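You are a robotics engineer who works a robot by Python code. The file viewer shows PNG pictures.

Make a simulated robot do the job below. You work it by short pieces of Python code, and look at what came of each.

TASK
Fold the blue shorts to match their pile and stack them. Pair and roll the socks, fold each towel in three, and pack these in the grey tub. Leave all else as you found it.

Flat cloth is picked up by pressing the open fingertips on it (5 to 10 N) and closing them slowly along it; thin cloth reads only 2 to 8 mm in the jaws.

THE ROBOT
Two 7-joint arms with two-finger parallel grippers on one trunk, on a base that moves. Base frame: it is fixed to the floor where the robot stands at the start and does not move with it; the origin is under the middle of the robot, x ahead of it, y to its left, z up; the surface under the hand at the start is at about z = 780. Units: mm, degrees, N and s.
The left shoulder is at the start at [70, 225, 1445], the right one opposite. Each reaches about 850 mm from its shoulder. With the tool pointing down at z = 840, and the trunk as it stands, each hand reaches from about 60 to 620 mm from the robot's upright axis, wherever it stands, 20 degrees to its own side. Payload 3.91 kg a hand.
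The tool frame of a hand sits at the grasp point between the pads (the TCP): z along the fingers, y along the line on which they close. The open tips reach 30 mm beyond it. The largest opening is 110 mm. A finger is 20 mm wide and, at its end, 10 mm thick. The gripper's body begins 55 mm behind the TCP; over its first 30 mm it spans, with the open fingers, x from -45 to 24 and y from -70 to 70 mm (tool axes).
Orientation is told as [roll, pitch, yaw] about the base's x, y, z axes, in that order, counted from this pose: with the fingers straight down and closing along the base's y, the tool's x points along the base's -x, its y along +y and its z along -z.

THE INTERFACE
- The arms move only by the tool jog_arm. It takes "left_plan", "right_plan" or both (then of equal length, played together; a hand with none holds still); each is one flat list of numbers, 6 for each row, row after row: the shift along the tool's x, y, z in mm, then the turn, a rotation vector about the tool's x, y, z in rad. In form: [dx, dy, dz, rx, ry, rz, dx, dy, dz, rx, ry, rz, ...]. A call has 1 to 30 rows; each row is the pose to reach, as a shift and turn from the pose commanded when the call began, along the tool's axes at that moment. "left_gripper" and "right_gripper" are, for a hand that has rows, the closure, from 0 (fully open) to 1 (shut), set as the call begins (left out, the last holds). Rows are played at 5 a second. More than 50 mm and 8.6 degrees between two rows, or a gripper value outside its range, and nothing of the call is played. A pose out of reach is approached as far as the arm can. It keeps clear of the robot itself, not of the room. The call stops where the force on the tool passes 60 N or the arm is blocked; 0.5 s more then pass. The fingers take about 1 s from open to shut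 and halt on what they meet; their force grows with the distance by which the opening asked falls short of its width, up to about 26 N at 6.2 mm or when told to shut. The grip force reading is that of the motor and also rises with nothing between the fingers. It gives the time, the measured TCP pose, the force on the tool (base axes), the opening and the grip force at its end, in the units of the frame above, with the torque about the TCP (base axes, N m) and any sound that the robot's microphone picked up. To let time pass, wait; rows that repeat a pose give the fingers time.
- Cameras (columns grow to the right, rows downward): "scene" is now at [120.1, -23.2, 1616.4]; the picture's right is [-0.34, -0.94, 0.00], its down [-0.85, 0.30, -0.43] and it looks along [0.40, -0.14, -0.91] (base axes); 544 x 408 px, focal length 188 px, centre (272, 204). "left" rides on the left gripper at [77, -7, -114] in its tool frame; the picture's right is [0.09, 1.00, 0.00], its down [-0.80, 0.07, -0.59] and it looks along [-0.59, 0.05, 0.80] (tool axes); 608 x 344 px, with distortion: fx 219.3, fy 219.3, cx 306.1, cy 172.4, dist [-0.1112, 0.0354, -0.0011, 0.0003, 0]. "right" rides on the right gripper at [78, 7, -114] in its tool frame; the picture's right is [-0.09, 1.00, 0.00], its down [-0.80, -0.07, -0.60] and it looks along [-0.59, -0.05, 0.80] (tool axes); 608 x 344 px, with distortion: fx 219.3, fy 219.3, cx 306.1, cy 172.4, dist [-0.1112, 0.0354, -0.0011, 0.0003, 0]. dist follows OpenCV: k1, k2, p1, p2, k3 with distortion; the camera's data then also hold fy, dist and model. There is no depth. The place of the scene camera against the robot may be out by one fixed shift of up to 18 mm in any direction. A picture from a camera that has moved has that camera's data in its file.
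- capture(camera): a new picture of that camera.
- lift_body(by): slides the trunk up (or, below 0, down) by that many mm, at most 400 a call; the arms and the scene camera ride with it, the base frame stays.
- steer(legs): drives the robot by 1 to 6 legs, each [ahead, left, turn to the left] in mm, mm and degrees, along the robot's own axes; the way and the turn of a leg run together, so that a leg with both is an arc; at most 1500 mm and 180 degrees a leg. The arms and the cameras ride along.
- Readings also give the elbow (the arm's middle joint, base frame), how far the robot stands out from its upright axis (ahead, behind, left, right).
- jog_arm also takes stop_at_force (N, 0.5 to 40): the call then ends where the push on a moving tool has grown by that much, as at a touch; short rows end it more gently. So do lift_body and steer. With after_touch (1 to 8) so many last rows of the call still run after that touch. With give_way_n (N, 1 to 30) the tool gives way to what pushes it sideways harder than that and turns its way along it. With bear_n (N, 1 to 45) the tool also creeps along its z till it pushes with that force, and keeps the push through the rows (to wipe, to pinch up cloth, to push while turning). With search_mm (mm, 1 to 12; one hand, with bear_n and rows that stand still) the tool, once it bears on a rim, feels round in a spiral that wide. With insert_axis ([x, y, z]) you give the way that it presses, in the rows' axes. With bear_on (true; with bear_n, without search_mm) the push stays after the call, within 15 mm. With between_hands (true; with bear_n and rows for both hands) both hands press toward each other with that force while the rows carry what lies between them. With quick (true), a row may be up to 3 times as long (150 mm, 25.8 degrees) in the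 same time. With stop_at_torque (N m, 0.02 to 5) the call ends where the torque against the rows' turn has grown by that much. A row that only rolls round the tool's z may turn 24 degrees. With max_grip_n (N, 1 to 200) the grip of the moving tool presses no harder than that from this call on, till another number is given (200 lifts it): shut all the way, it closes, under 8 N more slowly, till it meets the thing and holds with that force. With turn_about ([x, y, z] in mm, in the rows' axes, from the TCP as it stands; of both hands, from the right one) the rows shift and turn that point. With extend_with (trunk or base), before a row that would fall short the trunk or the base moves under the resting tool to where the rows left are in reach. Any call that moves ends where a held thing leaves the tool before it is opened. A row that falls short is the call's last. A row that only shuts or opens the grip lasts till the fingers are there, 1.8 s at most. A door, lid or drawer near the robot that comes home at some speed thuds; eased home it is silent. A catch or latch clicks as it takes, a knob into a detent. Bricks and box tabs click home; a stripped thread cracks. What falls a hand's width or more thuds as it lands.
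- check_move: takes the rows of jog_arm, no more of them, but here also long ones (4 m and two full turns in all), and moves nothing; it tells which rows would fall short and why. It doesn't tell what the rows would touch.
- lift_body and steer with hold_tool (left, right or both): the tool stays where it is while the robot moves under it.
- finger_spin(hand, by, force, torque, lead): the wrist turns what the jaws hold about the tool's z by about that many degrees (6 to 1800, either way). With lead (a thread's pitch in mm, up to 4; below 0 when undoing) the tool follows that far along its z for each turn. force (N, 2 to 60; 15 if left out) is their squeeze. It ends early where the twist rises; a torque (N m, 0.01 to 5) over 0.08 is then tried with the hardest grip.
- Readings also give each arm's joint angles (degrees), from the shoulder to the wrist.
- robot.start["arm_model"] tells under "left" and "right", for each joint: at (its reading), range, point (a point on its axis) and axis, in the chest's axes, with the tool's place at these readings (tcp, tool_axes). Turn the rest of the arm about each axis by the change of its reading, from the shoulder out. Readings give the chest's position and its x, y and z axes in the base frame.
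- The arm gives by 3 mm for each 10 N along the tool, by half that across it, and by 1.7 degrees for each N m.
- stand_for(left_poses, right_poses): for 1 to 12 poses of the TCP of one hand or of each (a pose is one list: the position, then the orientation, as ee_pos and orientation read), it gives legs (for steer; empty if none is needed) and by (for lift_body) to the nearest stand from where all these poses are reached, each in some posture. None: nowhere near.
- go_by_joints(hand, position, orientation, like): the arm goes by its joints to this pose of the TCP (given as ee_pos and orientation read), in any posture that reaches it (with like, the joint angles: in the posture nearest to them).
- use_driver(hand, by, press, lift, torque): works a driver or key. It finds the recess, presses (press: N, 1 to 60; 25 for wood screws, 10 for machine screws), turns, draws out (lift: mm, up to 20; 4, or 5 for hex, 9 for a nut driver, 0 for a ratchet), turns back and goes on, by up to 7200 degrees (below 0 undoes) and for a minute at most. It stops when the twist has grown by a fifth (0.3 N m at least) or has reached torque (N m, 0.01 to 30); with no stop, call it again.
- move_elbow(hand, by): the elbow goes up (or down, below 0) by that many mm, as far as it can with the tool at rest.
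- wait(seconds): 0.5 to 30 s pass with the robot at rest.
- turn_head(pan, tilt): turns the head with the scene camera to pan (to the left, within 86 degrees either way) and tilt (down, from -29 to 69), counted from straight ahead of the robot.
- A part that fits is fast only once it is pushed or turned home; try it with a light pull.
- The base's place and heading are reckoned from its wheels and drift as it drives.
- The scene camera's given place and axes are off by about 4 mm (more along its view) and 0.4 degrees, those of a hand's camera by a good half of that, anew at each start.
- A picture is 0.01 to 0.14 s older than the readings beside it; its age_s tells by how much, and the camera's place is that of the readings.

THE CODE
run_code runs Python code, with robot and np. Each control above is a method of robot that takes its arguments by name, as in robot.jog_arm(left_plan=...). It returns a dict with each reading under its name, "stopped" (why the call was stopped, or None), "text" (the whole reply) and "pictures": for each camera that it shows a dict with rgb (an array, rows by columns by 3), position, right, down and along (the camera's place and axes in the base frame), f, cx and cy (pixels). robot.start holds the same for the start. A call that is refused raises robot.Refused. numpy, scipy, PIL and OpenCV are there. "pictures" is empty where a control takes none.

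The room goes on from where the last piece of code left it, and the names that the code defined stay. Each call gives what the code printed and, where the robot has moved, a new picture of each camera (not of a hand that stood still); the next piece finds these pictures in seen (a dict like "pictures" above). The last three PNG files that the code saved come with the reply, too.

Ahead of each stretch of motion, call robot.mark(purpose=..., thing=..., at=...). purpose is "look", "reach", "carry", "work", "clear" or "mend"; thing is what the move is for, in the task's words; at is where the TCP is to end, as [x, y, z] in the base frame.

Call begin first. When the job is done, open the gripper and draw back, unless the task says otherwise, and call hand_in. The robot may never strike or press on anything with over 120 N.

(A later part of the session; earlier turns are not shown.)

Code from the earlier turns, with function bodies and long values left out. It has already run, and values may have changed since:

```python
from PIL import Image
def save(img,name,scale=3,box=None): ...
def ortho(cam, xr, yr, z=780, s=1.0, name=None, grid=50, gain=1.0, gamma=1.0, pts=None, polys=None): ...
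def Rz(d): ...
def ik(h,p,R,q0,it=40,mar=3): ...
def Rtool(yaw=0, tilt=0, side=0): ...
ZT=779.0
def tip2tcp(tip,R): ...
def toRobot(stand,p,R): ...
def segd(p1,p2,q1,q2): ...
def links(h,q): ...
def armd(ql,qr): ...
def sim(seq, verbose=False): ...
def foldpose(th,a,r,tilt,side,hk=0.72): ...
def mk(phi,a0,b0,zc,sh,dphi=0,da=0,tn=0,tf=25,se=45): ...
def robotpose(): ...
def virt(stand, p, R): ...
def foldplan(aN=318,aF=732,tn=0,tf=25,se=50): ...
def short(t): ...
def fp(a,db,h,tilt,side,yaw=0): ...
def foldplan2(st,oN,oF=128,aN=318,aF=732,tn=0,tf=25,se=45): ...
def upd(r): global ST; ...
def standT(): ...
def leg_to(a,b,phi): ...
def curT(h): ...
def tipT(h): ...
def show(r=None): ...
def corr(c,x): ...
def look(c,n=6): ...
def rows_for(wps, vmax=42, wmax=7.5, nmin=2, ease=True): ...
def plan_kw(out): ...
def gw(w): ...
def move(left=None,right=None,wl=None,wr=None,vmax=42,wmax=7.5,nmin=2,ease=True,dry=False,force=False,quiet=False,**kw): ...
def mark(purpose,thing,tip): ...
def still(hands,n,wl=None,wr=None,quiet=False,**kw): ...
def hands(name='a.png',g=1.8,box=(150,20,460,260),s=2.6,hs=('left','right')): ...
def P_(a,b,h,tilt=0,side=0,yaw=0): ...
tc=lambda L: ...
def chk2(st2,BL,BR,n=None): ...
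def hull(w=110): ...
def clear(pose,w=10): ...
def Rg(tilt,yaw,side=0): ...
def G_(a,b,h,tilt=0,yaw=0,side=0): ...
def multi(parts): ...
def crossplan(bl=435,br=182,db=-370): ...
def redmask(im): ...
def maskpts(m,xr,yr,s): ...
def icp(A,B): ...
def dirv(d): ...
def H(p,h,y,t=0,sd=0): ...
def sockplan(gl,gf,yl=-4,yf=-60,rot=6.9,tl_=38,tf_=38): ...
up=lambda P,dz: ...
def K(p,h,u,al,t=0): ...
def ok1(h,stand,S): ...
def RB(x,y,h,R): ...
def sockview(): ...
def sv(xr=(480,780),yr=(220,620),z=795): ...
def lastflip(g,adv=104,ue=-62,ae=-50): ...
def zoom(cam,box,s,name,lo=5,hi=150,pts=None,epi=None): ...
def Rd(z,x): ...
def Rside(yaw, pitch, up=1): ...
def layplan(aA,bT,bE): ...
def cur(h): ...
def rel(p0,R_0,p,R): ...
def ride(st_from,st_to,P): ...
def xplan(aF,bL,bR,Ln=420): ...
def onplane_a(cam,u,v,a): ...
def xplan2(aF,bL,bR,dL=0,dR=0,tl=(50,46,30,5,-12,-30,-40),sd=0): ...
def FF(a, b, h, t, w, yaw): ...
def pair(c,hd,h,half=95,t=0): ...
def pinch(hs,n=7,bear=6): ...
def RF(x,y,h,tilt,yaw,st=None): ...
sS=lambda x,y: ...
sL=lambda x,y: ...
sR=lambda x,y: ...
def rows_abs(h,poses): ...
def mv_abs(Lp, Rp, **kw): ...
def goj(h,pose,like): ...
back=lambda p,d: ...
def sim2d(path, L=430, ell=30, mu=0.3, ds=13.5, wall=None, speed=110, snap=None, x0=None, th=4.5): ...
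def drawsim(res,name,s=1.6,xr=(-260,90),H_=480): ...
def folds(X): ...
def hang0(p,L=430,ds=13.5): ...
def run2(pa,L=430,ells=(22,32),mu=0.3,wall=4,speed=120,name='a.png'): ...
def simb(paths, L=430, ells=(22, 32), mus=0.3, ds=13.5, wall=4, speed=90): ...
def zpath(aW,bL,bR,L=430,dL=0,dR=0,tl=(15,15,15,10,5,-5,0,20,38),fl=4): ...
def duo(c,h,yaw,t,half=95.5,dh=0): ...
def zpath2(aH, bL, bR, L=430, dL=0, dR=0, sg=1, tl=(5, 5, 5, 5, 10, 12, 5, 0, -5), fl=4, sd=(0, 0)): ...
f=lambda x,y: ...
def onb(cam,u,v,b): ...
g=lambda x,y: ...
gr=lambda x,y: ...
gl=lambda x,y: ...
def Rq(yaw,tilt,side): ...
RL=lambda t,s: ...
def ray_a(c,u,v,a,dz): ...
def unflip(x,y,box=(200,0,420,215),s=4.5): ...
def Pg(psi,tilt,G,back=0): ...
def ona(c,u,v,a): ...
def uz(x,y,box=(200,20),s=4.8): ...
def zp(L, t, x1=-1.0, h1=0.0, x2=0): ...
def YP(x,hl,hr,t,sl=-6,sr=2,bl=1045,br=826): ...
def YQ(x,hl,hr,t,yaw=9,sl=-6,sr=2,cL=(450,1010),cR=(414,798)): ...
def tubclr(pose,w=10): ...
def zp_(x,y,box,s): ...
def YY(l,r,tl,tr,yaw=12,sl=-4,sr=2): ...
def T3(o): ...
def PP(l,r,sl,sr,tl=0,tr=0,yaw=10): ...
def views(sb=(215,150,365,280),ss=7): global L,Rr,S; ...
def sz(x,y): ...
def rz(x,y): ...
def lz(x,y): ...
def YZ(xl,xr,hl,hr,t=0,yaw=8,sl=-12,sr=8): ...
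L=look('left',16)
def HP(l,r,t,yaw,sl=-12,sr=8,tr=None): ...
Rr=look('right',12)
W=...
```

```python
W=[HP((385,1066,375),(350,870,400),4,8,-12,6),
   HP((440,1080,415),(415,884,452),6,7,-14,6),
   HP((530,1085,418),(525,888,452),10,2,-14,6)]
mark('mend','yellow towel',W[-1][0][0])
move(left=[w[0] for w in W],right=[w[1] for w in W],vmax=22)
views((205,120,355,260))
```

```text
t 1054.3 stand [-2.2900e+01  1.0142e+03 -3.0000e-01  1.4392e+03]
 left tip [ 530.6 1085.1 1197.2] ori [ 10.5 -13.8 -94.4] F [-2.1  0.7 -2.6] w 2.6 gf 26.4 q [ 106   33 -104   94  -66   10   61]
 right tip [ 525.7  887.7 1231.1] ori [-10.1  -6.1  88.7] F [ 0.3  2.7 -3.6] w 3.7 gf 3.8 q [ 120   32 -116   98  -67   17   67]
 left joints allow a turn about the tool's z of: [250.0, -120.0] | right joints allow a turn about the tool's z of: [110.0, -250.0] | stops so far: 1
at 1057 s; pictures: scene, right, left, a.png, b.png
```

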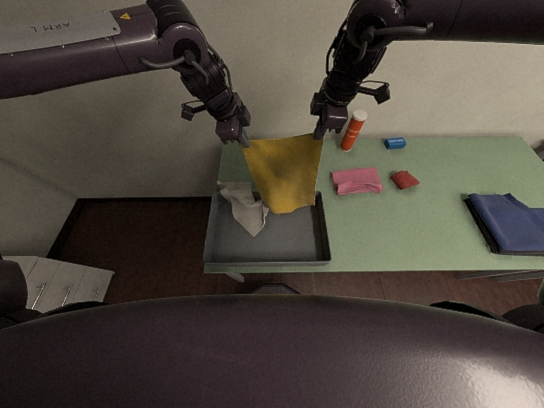

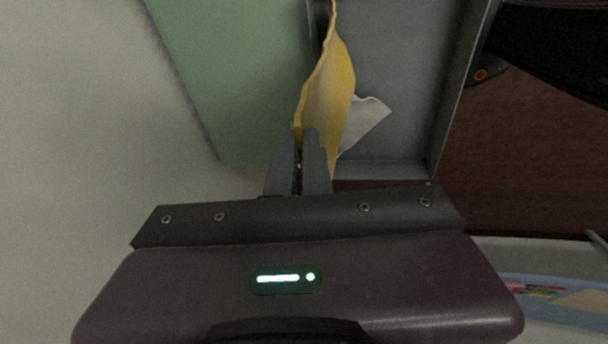

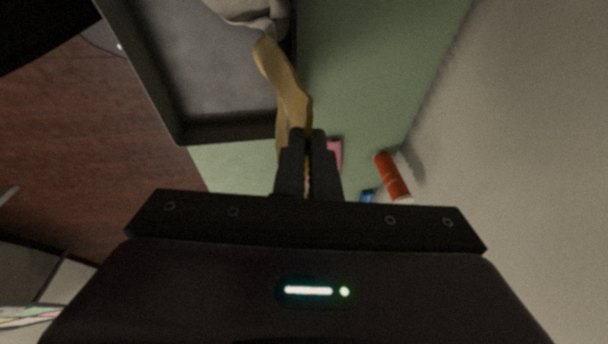

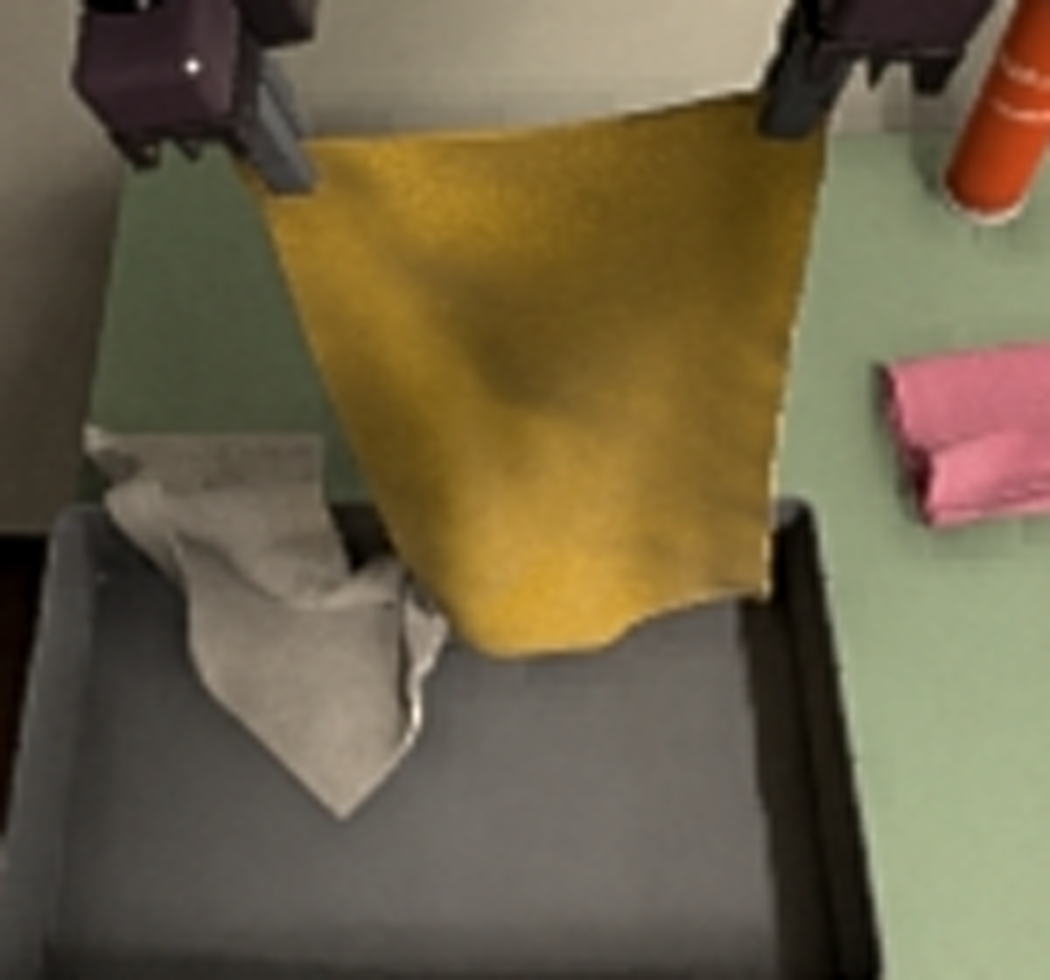

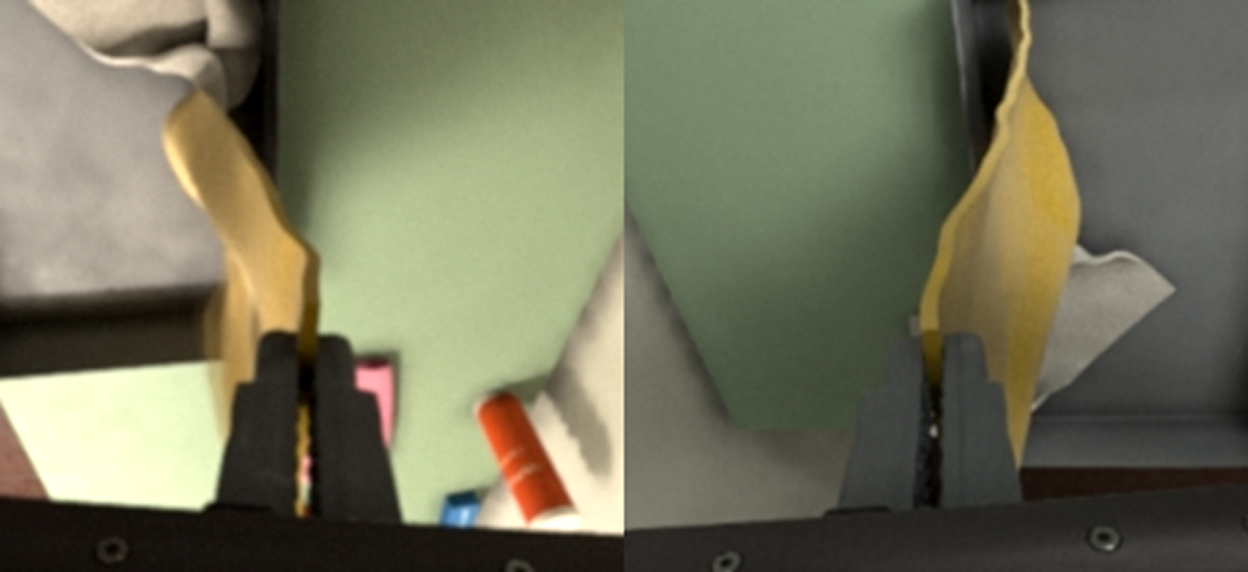

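```python
W=[HP((518,1068,398),(510,870,420),9,3,-14,6),
   HP((465,1046,345),(452,847,362),7,4,-12,6),
   HP((400,1044,288),(382,845,302),5,5,-10,6)]
mark('work','yellow towel',W[-1][0][0])
move(left=[w[0] for w in W],right=[w[1] for w in W],vmax=20)
views((205,165,365,290),6.5)
ortho(Rr,(240,600),(770,1150),786,2.6,'c.png',25,1.4);
```

```text
t 1060.2 stand [-2.2900e+01  1.0142e+03 -3.0000e-01  1.4393e+03]
 left tip [ 399.4 1043.6 1067.2] ori [  4.9 -10.  -95.7] F [-0.8 -0.8 -1.6] w 2.6 gf 26.0 q [  92   28 -109  109  -62   -6   74]
 right tip [ 382.1  843.7 1080.6] ori [-4.9 -5.7 85.8] F [ 0.1  2.  -2. ] w 3.7 gf 3.8 q [ 106   49 -123  122  -60   -5   74]
 left joints allow a turn about the tool's z of: [260.0, -100.0] | right joints allow a turn about the tool's z of: [100.0, -250.0] | stops so far: 1
at 1062 s; pictures: scene, right, left, a.png, b.png, c.png
```

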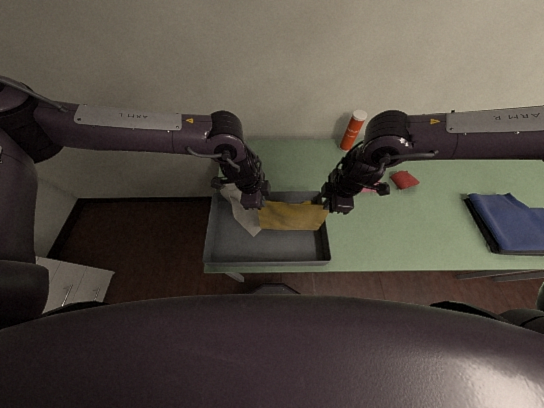

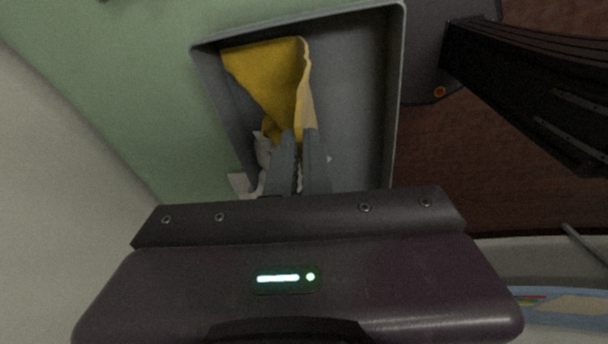

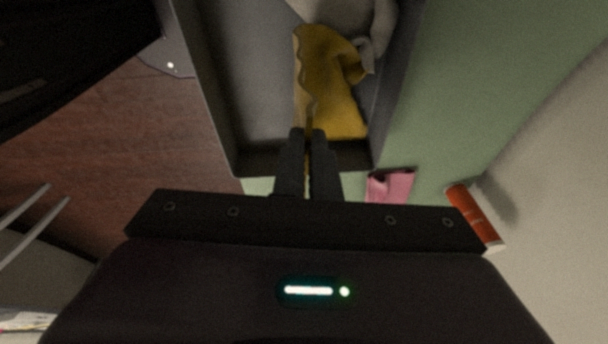

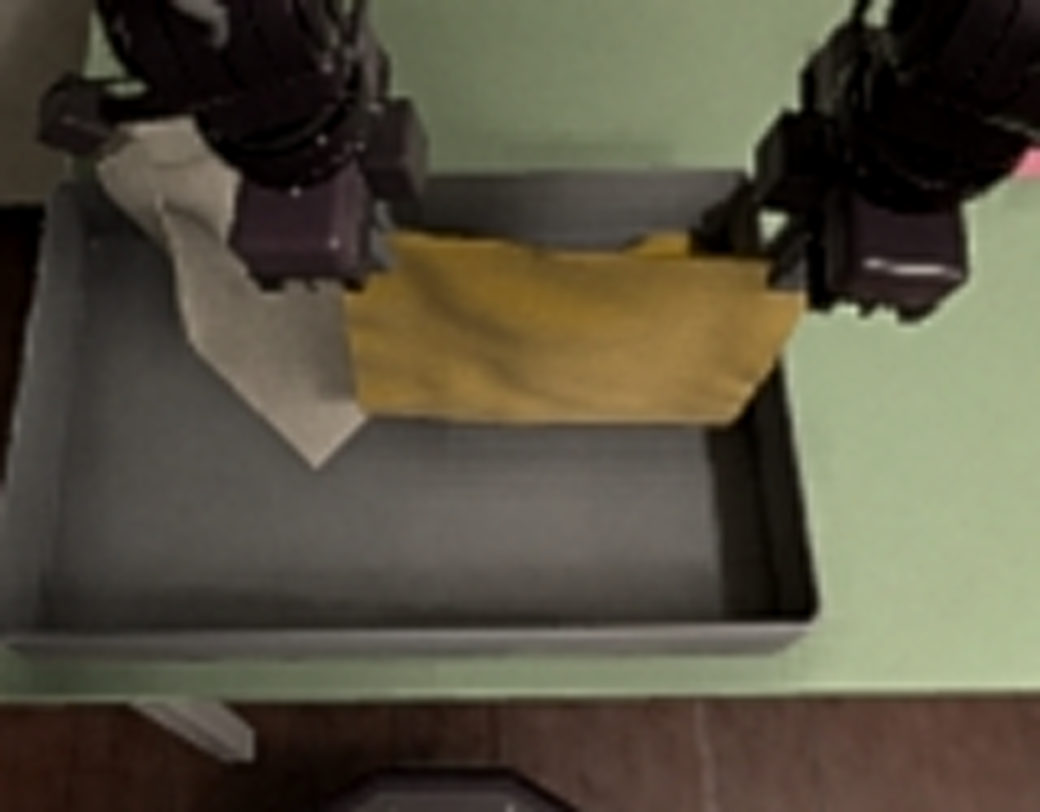

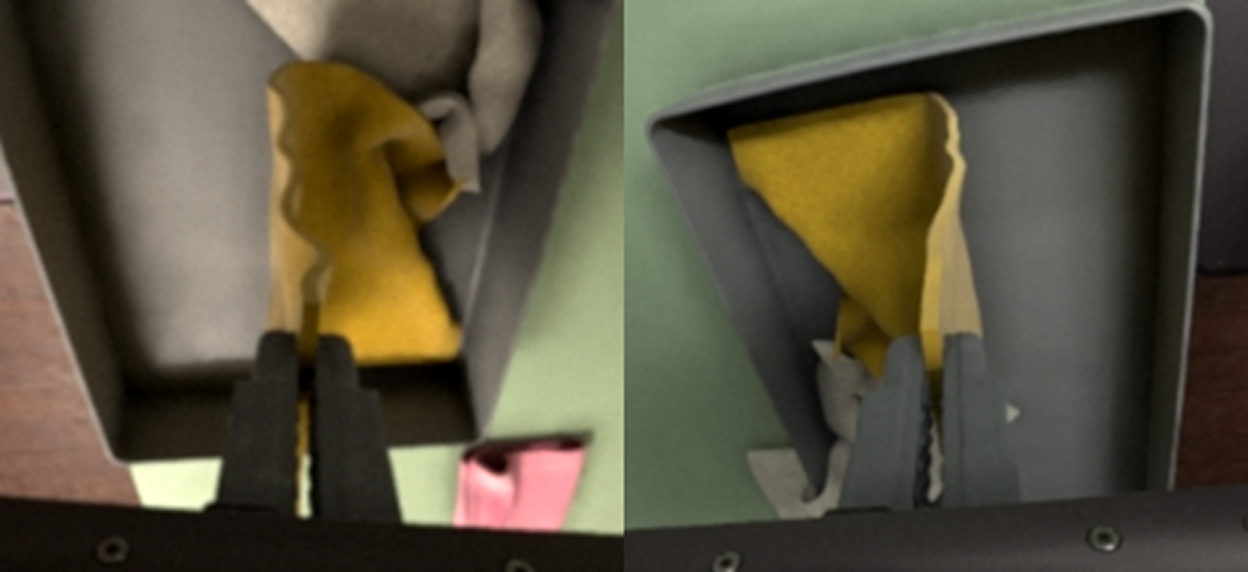

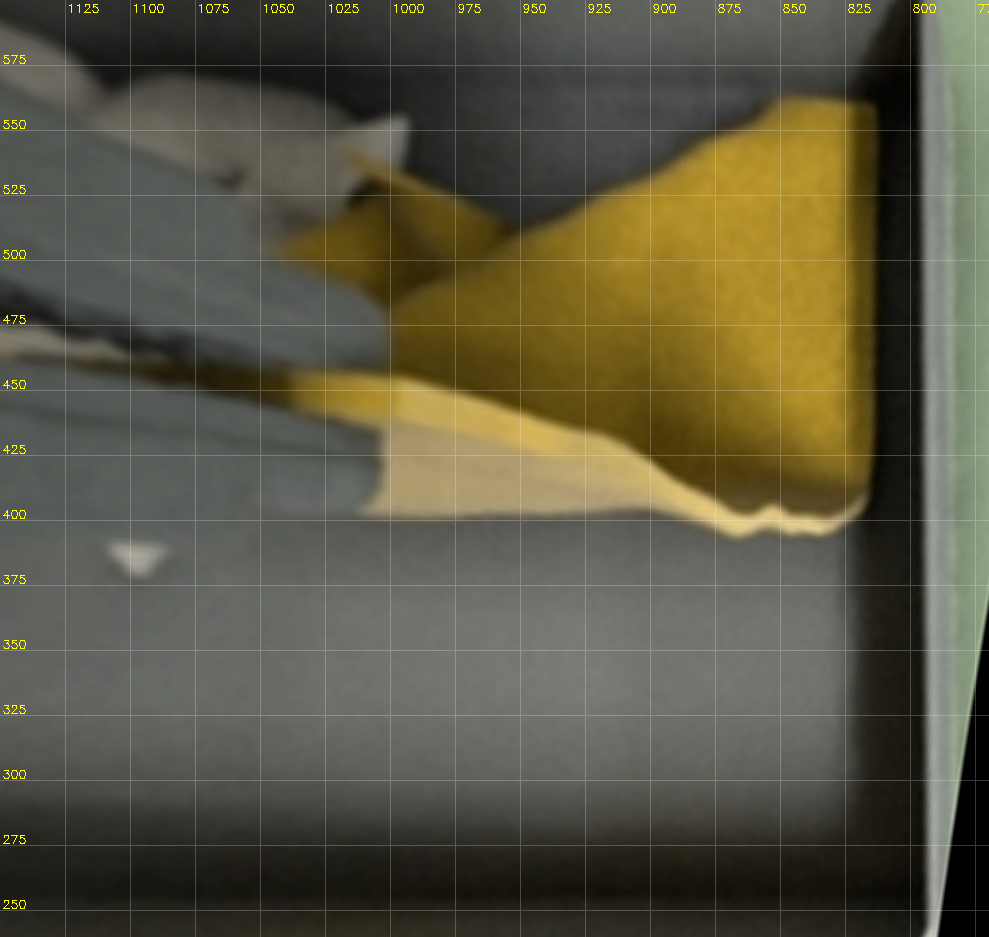

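```python
W=[HP((335,1048,292),(335,848,280),4,2,-10,5),
   HP((283,1052,315),(298,855,280),3,0,-8,6)]
mark('work','yellow towel',W[-1][0][0])
move(left=[w[0] for w in W],right=[w[1] for w in W],vmax=16)
views((205,165,365,290),6.5)
ortho(Rr,(240,600),(770,1150),786,2.6,'c.png',25,1.4);
```

```text
t 1064.3 stand [-2.2900e+01  1.0142e+03 -3.0000e-01  1.4405e+03]
 left tip [ 283.  1052.8 1094.1] ori [  3.3  -7.8 -90.8] F [-0.7 -1.  -1.5] w 2.6 gf 26.0 q [  94   29 -107  131  -69  -12  100]
 right tip [ 297.9  855.6 1059.2] ori [-3.5 -6.1 90.4] F [ 5.1  1.7 -1.9] w 3.7 gf 3.5 q [ 101   51 -125  134  -59  -14   76]
 left joints allow a turn about the tool's z of: [280.0, -70.0] | right joints allow a turn about the tool's z of: [100.0, -250.0] | stops so far: 1
at 1065 s; pictures: scene, right, left, a.png, b.png, c.png
```

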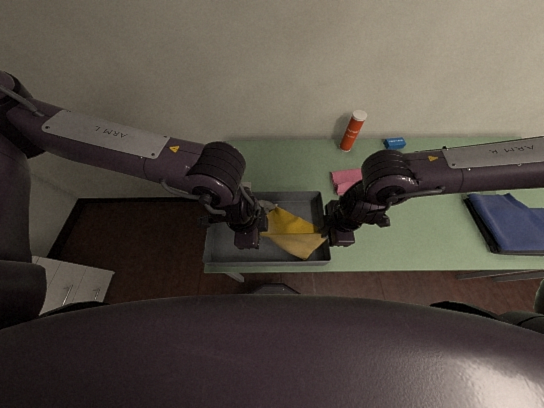

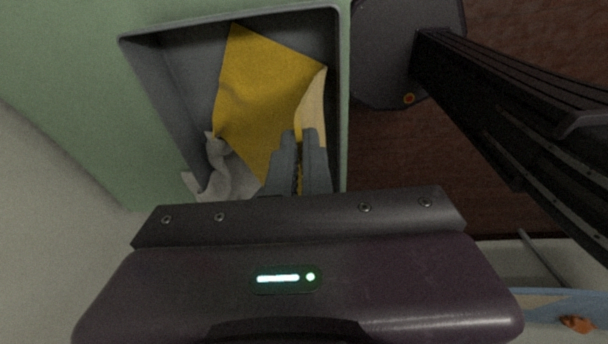

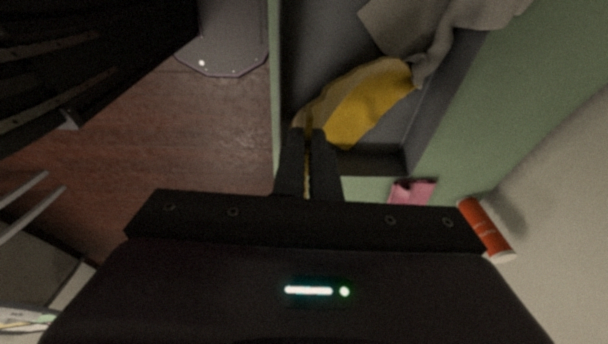

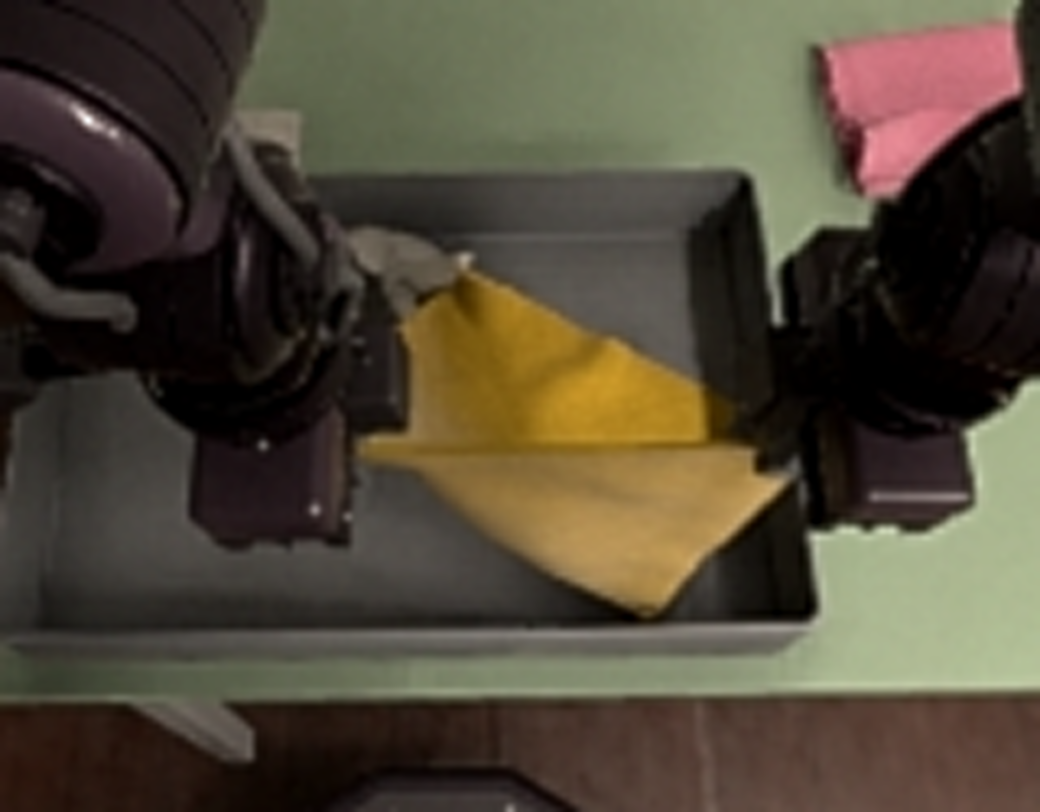

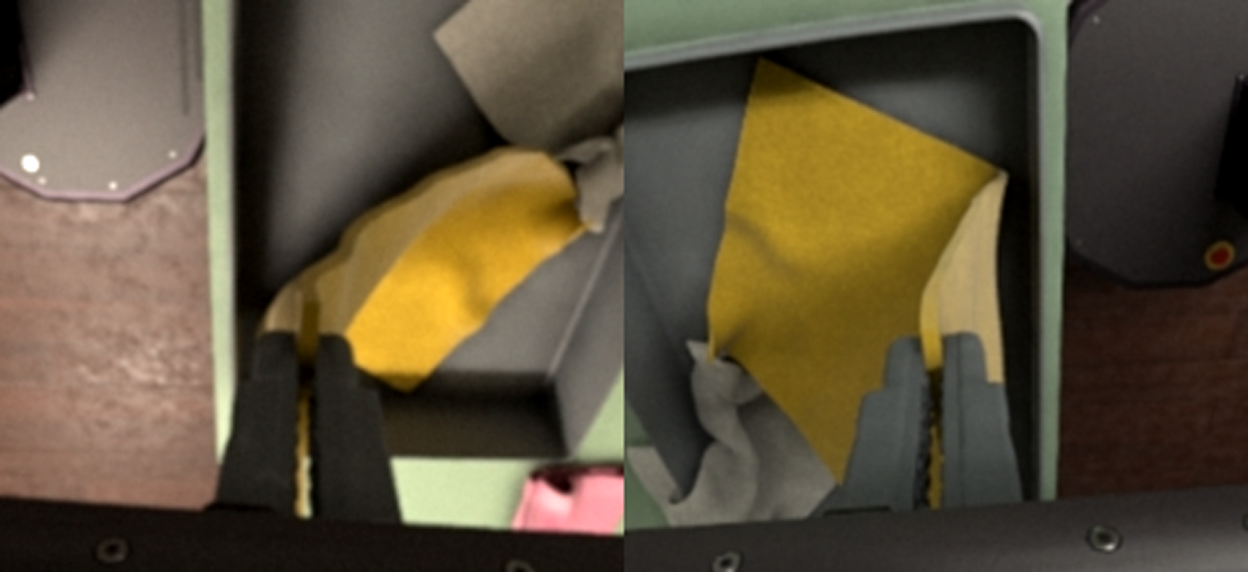

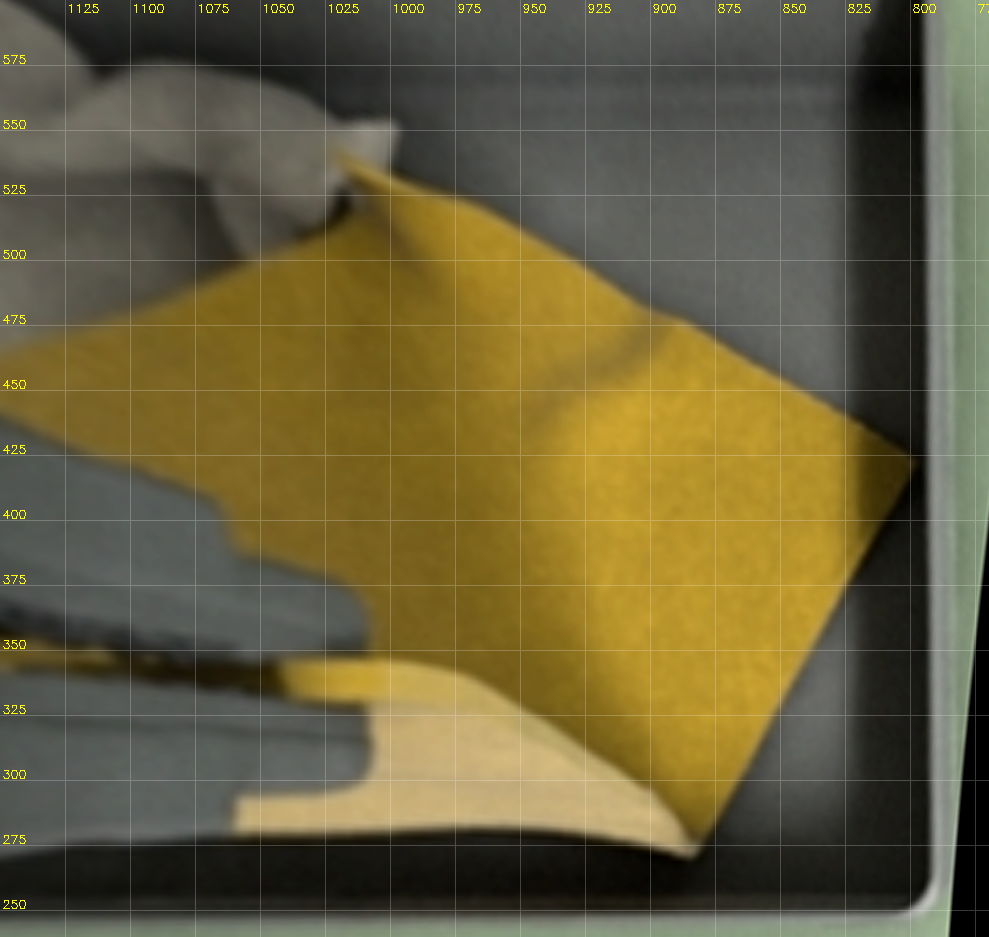

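```python
Qc=np.array([421,797.]);yw=29
dd=np.array([np.cos(np.radians(yw)),-np.sin(np.radians(yw))]);ee=np.array([np.sin(np.radians(yw)),np.cos(np.radians(yw))])
def YA(x,hl,hr,t=0,sl=-8,sr=6,off=0,xl=None,tr=None):
    l=Qc+(224+off)*ee+(x if xl is None else xl)*dd;r=Qc+(24+off)*ee+x*dd
    return ([l[0],l[1],ZT+hl],Rz(-yw)@Rg(t,-90,sl)),([r[0],r[1],ZT+hr],Rz(-yw)@Rg(t if tr is None else tr,90,sr))
w0=HP((325,1075,285),(290,880,285),3,12,-8,6)
w1=YA(-160,278,296,2)
print(np.round(w1[0][0]),np.round(w1[1][0]))
mark('work','yellow towel',w1[0][0])
move(left=[w0[0],w1[0]],right=[w0[1],w1[1]],vmax=18)
views((205,165,365,290),6.5)
def rect(x0,x1,y0=0,y1=245): return [Qc+x*dd+y*ee for x,y in ((x0,y0),(x0,y1),(x1,y1),(x1,y0))]
a=ortho(Rr,(240,600),(770,1150),786,1.6,'c.png',25,1.4,polys=[rect(0,-150)]);a=np.array(Image.open('c.png'))
b=ortho(L,(240,600),(770,1150),786,1.6,'c.png',25,1.8,polys=[rect(0,-150)]);b=np.array(Image.open('c.png'))
save(np.hstack([b,a]),'c.png',1)
```

```text
[ 390. 1070. 1057.] [ 293.  896. 1075.]
t 1067.2 stand [-2.2900e+01  1.0142e+03 -3.0000e-01  1.4432e+03]
 left tip [ 389.6 1071.3 1056.9] ori [   2.2   -8.3 -119. ] F [-1.1 -1.6 -2.1] w 2.6 gf 26.0 q [  94   29 -113  107  -61    1   48]
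 right tip [ 292.5  895.8 1074.5] ori [-1.9 -5.7 61.3] F [ 2.3 -0.9 -0.1] w 3.7 gf 3.7 q [  98   40 -117  134  -66  -15  118]
 left joints allow a turn about the tool's z of: [230.0, -130.0] | right joints allow a turn about the tool's z of: [50.0, -300.0] | stops so far: 1
at 1068 s; pictures: scene, right, left, a.png, b.png, c.png
```

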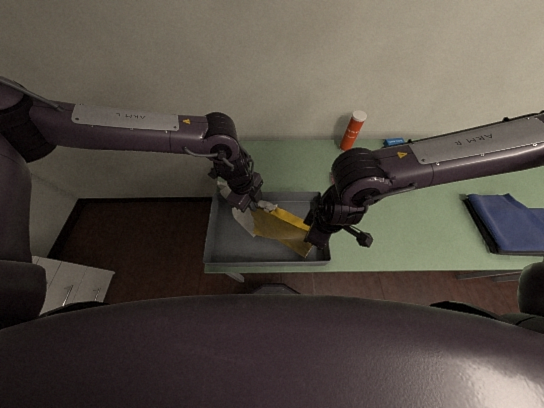

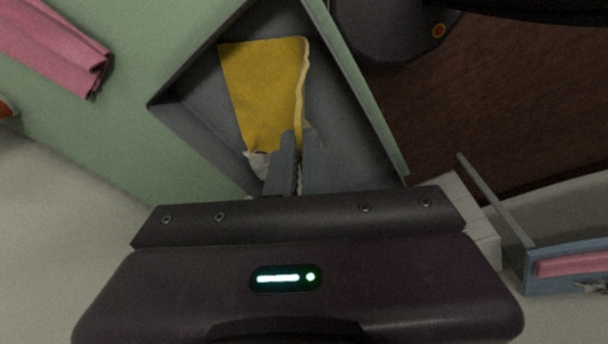

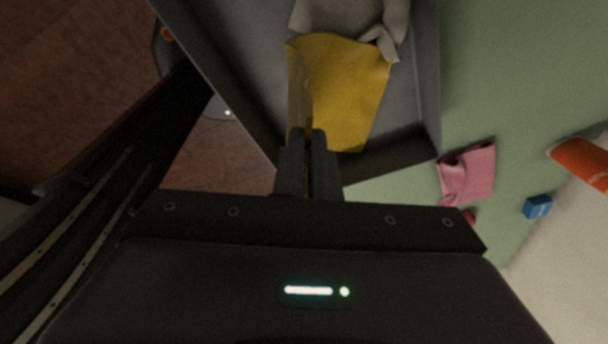

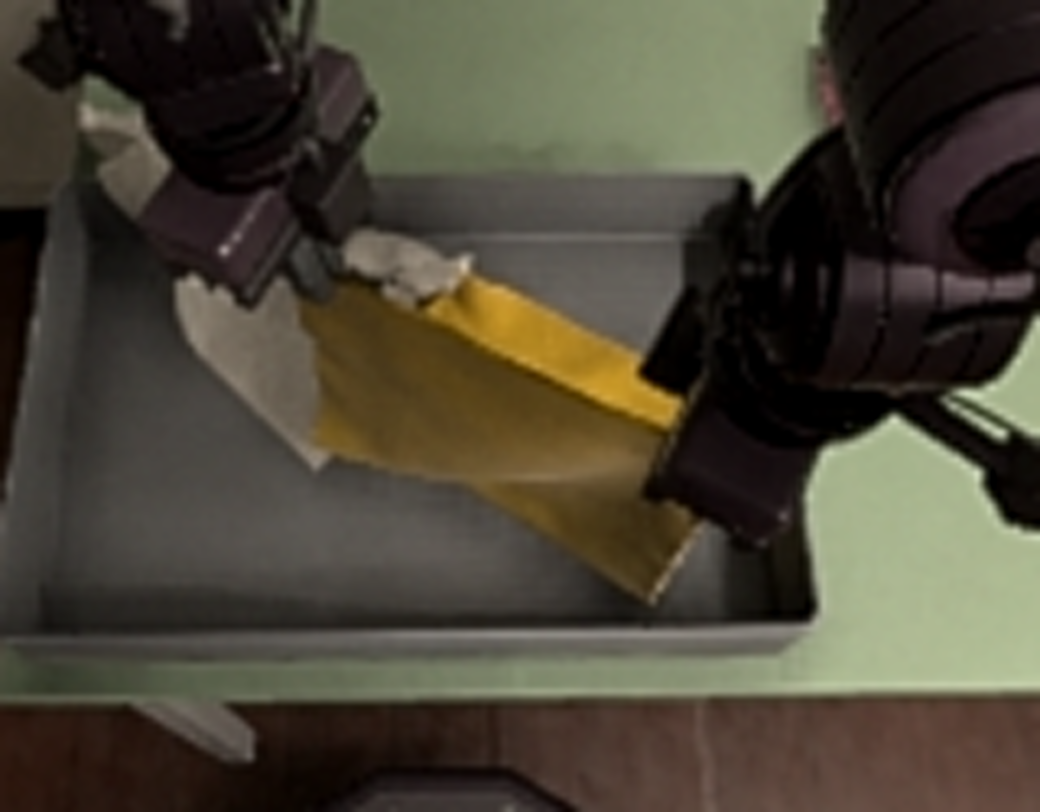

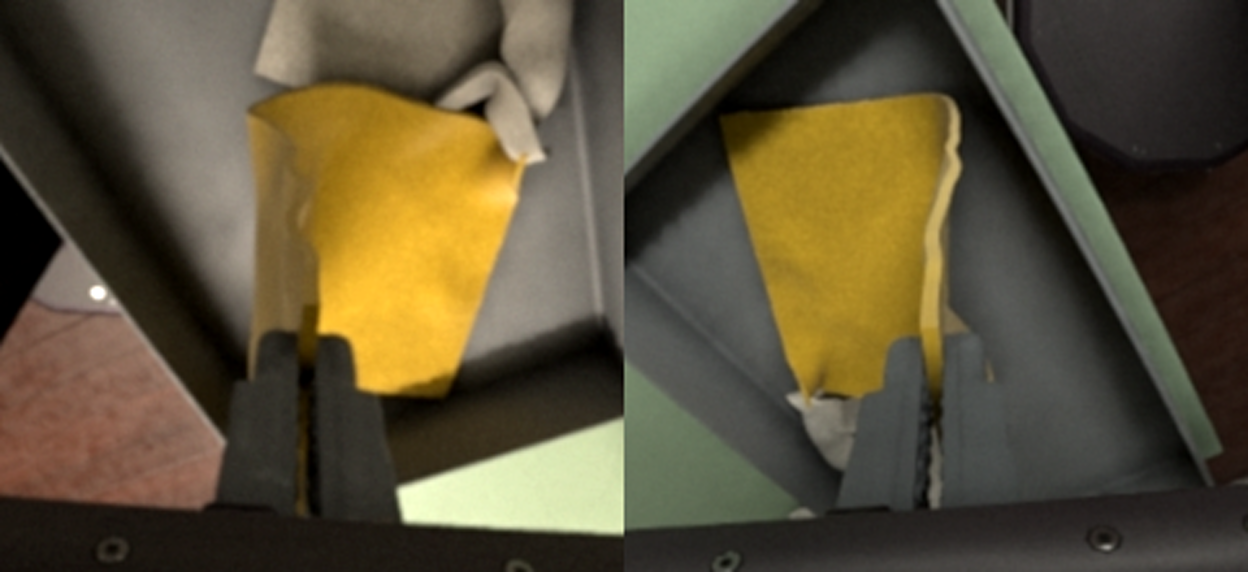

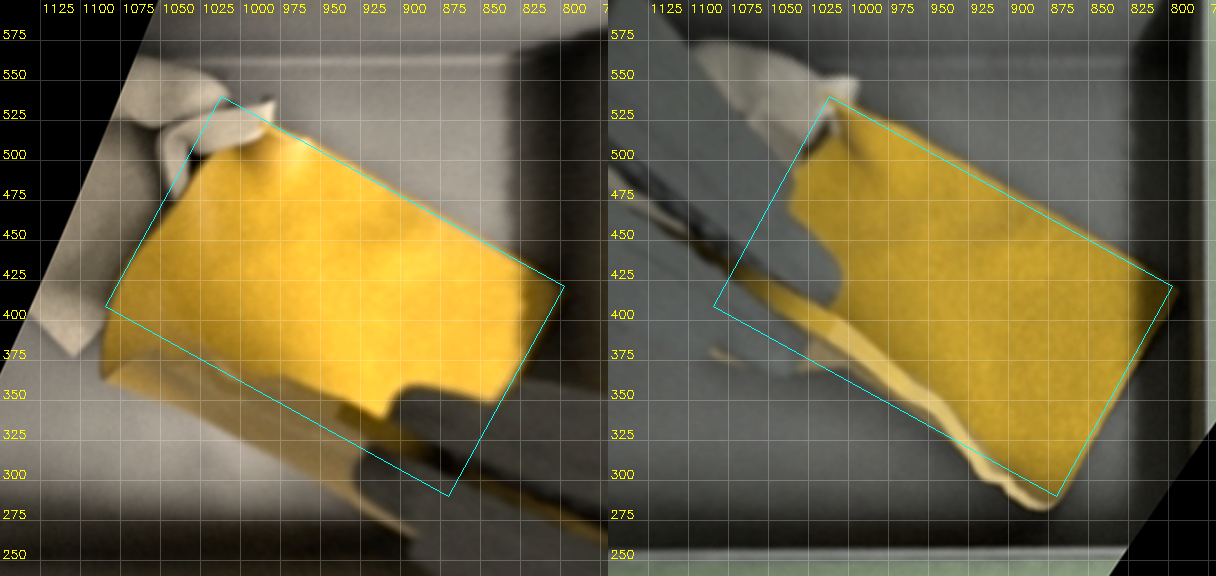

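```python
W=[YA(-150,308,309,2,off=1),YA(-75,258,258,3,off=2),YA(-10,190,190,4,sl=-6,sr=4,off=3)]
for w in W: print(np.round(w[0][0]),np.round(w[1][0]),tubclr(w[0]),tubclr(w[1]))
mark('work','yellow towel',W[-1][0][0])
move(left=[w[0] for w in W],right=[w[1] for w in W],vmax=18)
def orth2(polys,ar=(240,600),br=(770,1150),z=790):
    ortho(Rr,ar,br,z,1.6,'c.png',25,1.4,polys=polys);a=np.array(Image.open('c.png'))
    ortho(L,ar,br,z,1.6,'c.png',25,1.8,polys=polys);b=np.array(Image.open('c.png'))
    save(np.hstack([b,a]),'c.png',1)
views((205,165,365,290),6.5);orth2([rect(0,-147)])
```

```text
[ 399. 1067. 1087.] [ 302.  892. 1088.] 288.3 290.5
[ 465. 1031. 1037.] [ 368.  856. 1037.] 237.1 238.2
[ 522. 1000.  969.] [425. 825. 969.] 168.9 170.0
t 1071.1 stand [-2.2900e+01  1.0142e+03 -3.0000e-01  1.4384e+03]
 left tip [521.8 999.  968.9] ori [   3.8   -5.7 -119.3] F [ 0.4 -0.4 -2.4] w 2.6 gf 26.0 q [  83    2 -118   59  -55   11   33]
 right tip [425.4 825.1 968.9] ori [-3.8 -4.2 61.2] F [ 1.3  2.2 -1.2] w 3.7 gf 3.5 q [  89   41 -124  102  -52  -11   87]
 left joints allow a turn about the tool's z of: [220.0, -220.0] | right joints allow a turn about the tool's z of: [90.0, -270.0] | stops so far: 1
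at 1072 s; pictures: scene, right, left, a.png, b.png, c.png
```

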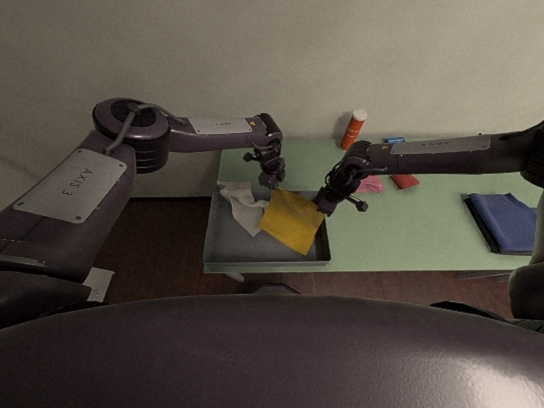

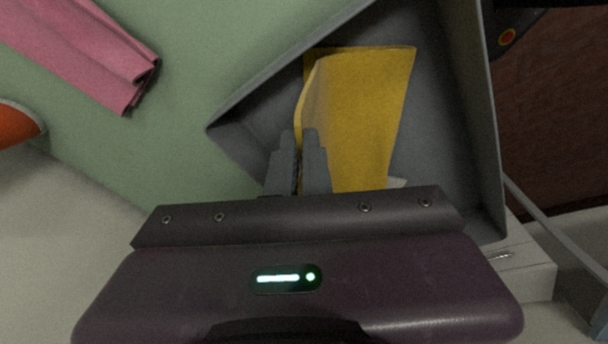

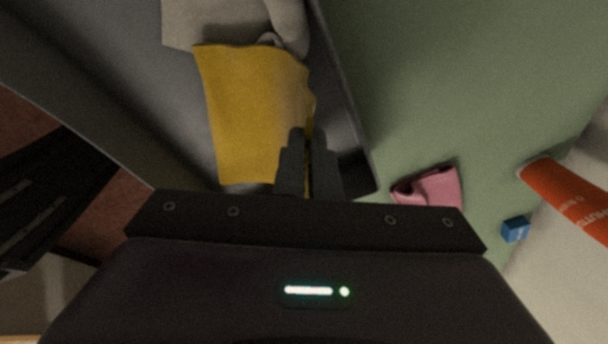

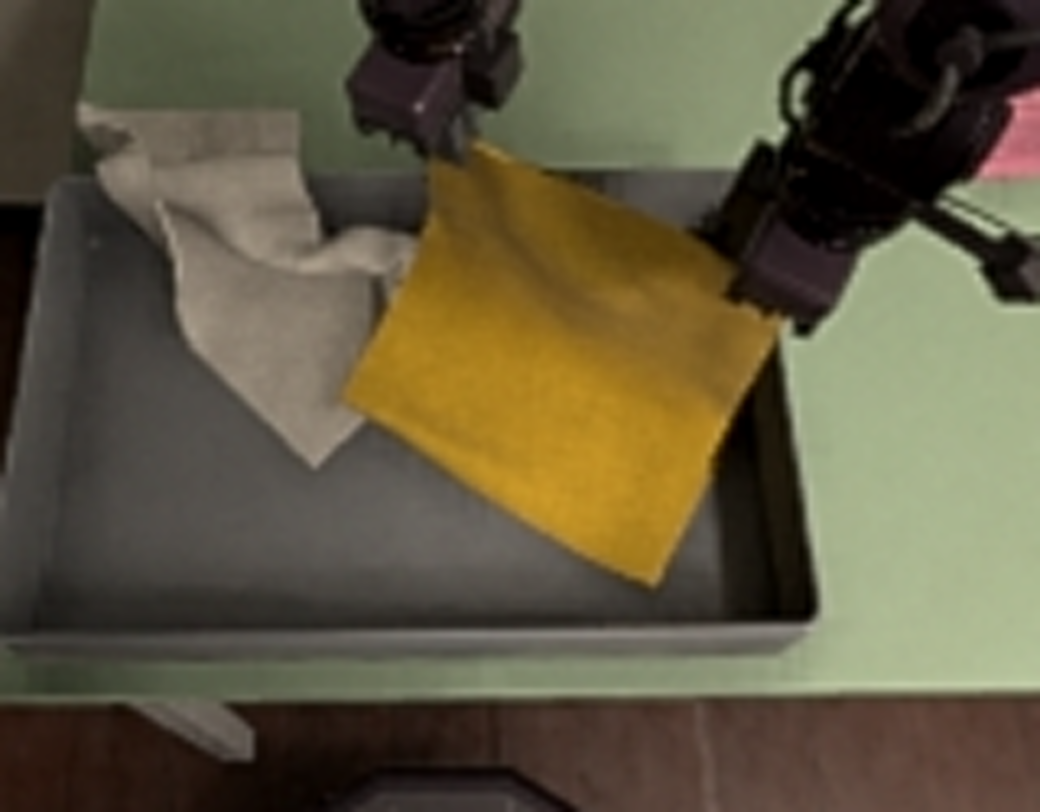

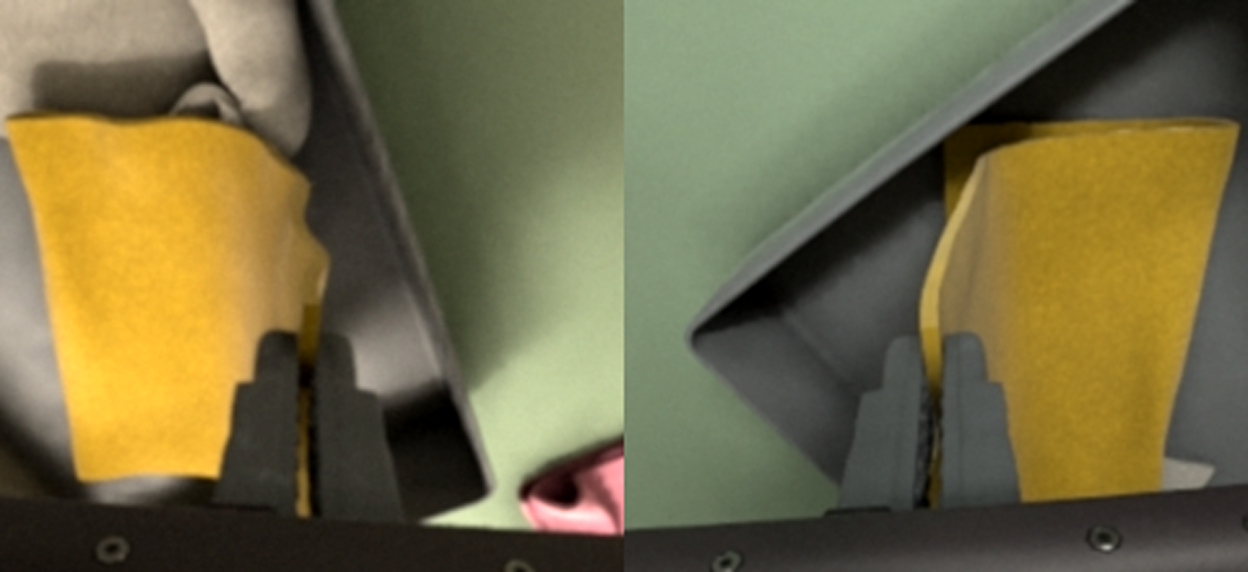

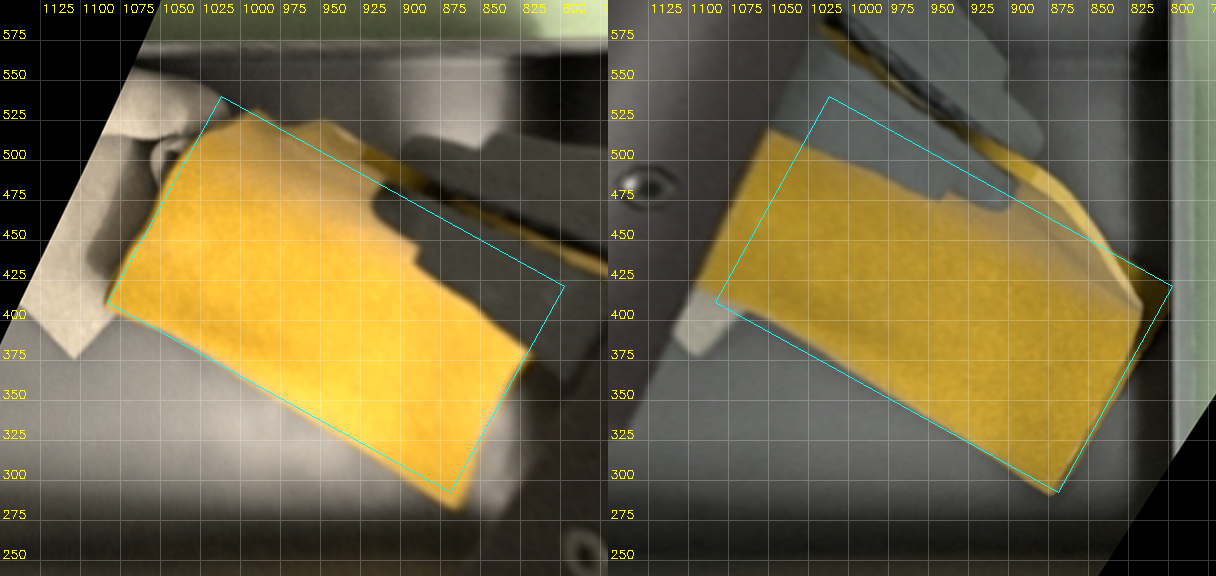

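```python
W=[YA(16,160,160,8,sl=-5,sr=3,off=4),YA(8,132,132,8,sl=-4,sr=2,off=4),YA(-40,98,98,10,sl=-4,sr=2,off=3)]
for w in W: print(np.round(w[0][0]),np.round(w[1][0]),tubclr(w[0]),tubclr(w[1]))
mark('work','yellow towel',W[-1][0][0])
move(left=[w[0] for w in W],right=[w[1] for w in W],vmax=16)
views((205,165,365,290),6.5);orth2([rect(0,-147)],z=798)
```

```text
[546. 989. 939.] [449. 814. 939.] 134.0 135.1
[539. 993. 911.] [442. 818. 911.] 106.6 107.5
[ 496. 1015.  877.] [399. 840. 877.] 79.4 70.7
t 1074.0 stand [-2.2900e+01  1.0142e+03 -3.0000e-01  1.4388e+03]
 left tip [ 496.  1014.7  876.4] ori [   9.8   -4.1 -119.9] F [-1.4  0.5 -1.3] w 2.6 gf 25.4 q [  74    5 -124   61  -41   -1   32]
 right tip [399.  839.7 876.9] ori [-10.1  -2.2  61.1] F [ 3.8 -1.2 -2.3] w 3.7 gf 3.8 q [  74   33 -125   94  -45  -26   88]
 left joints allow a turn about the tool's z of: [220.0, -260.0] | right joints allow a turn about the tool's z of: [270.0, -270.0] | stops so far: 1
at 1074 s; pictures: scene, right, left, a.png, b.png, c.png
```

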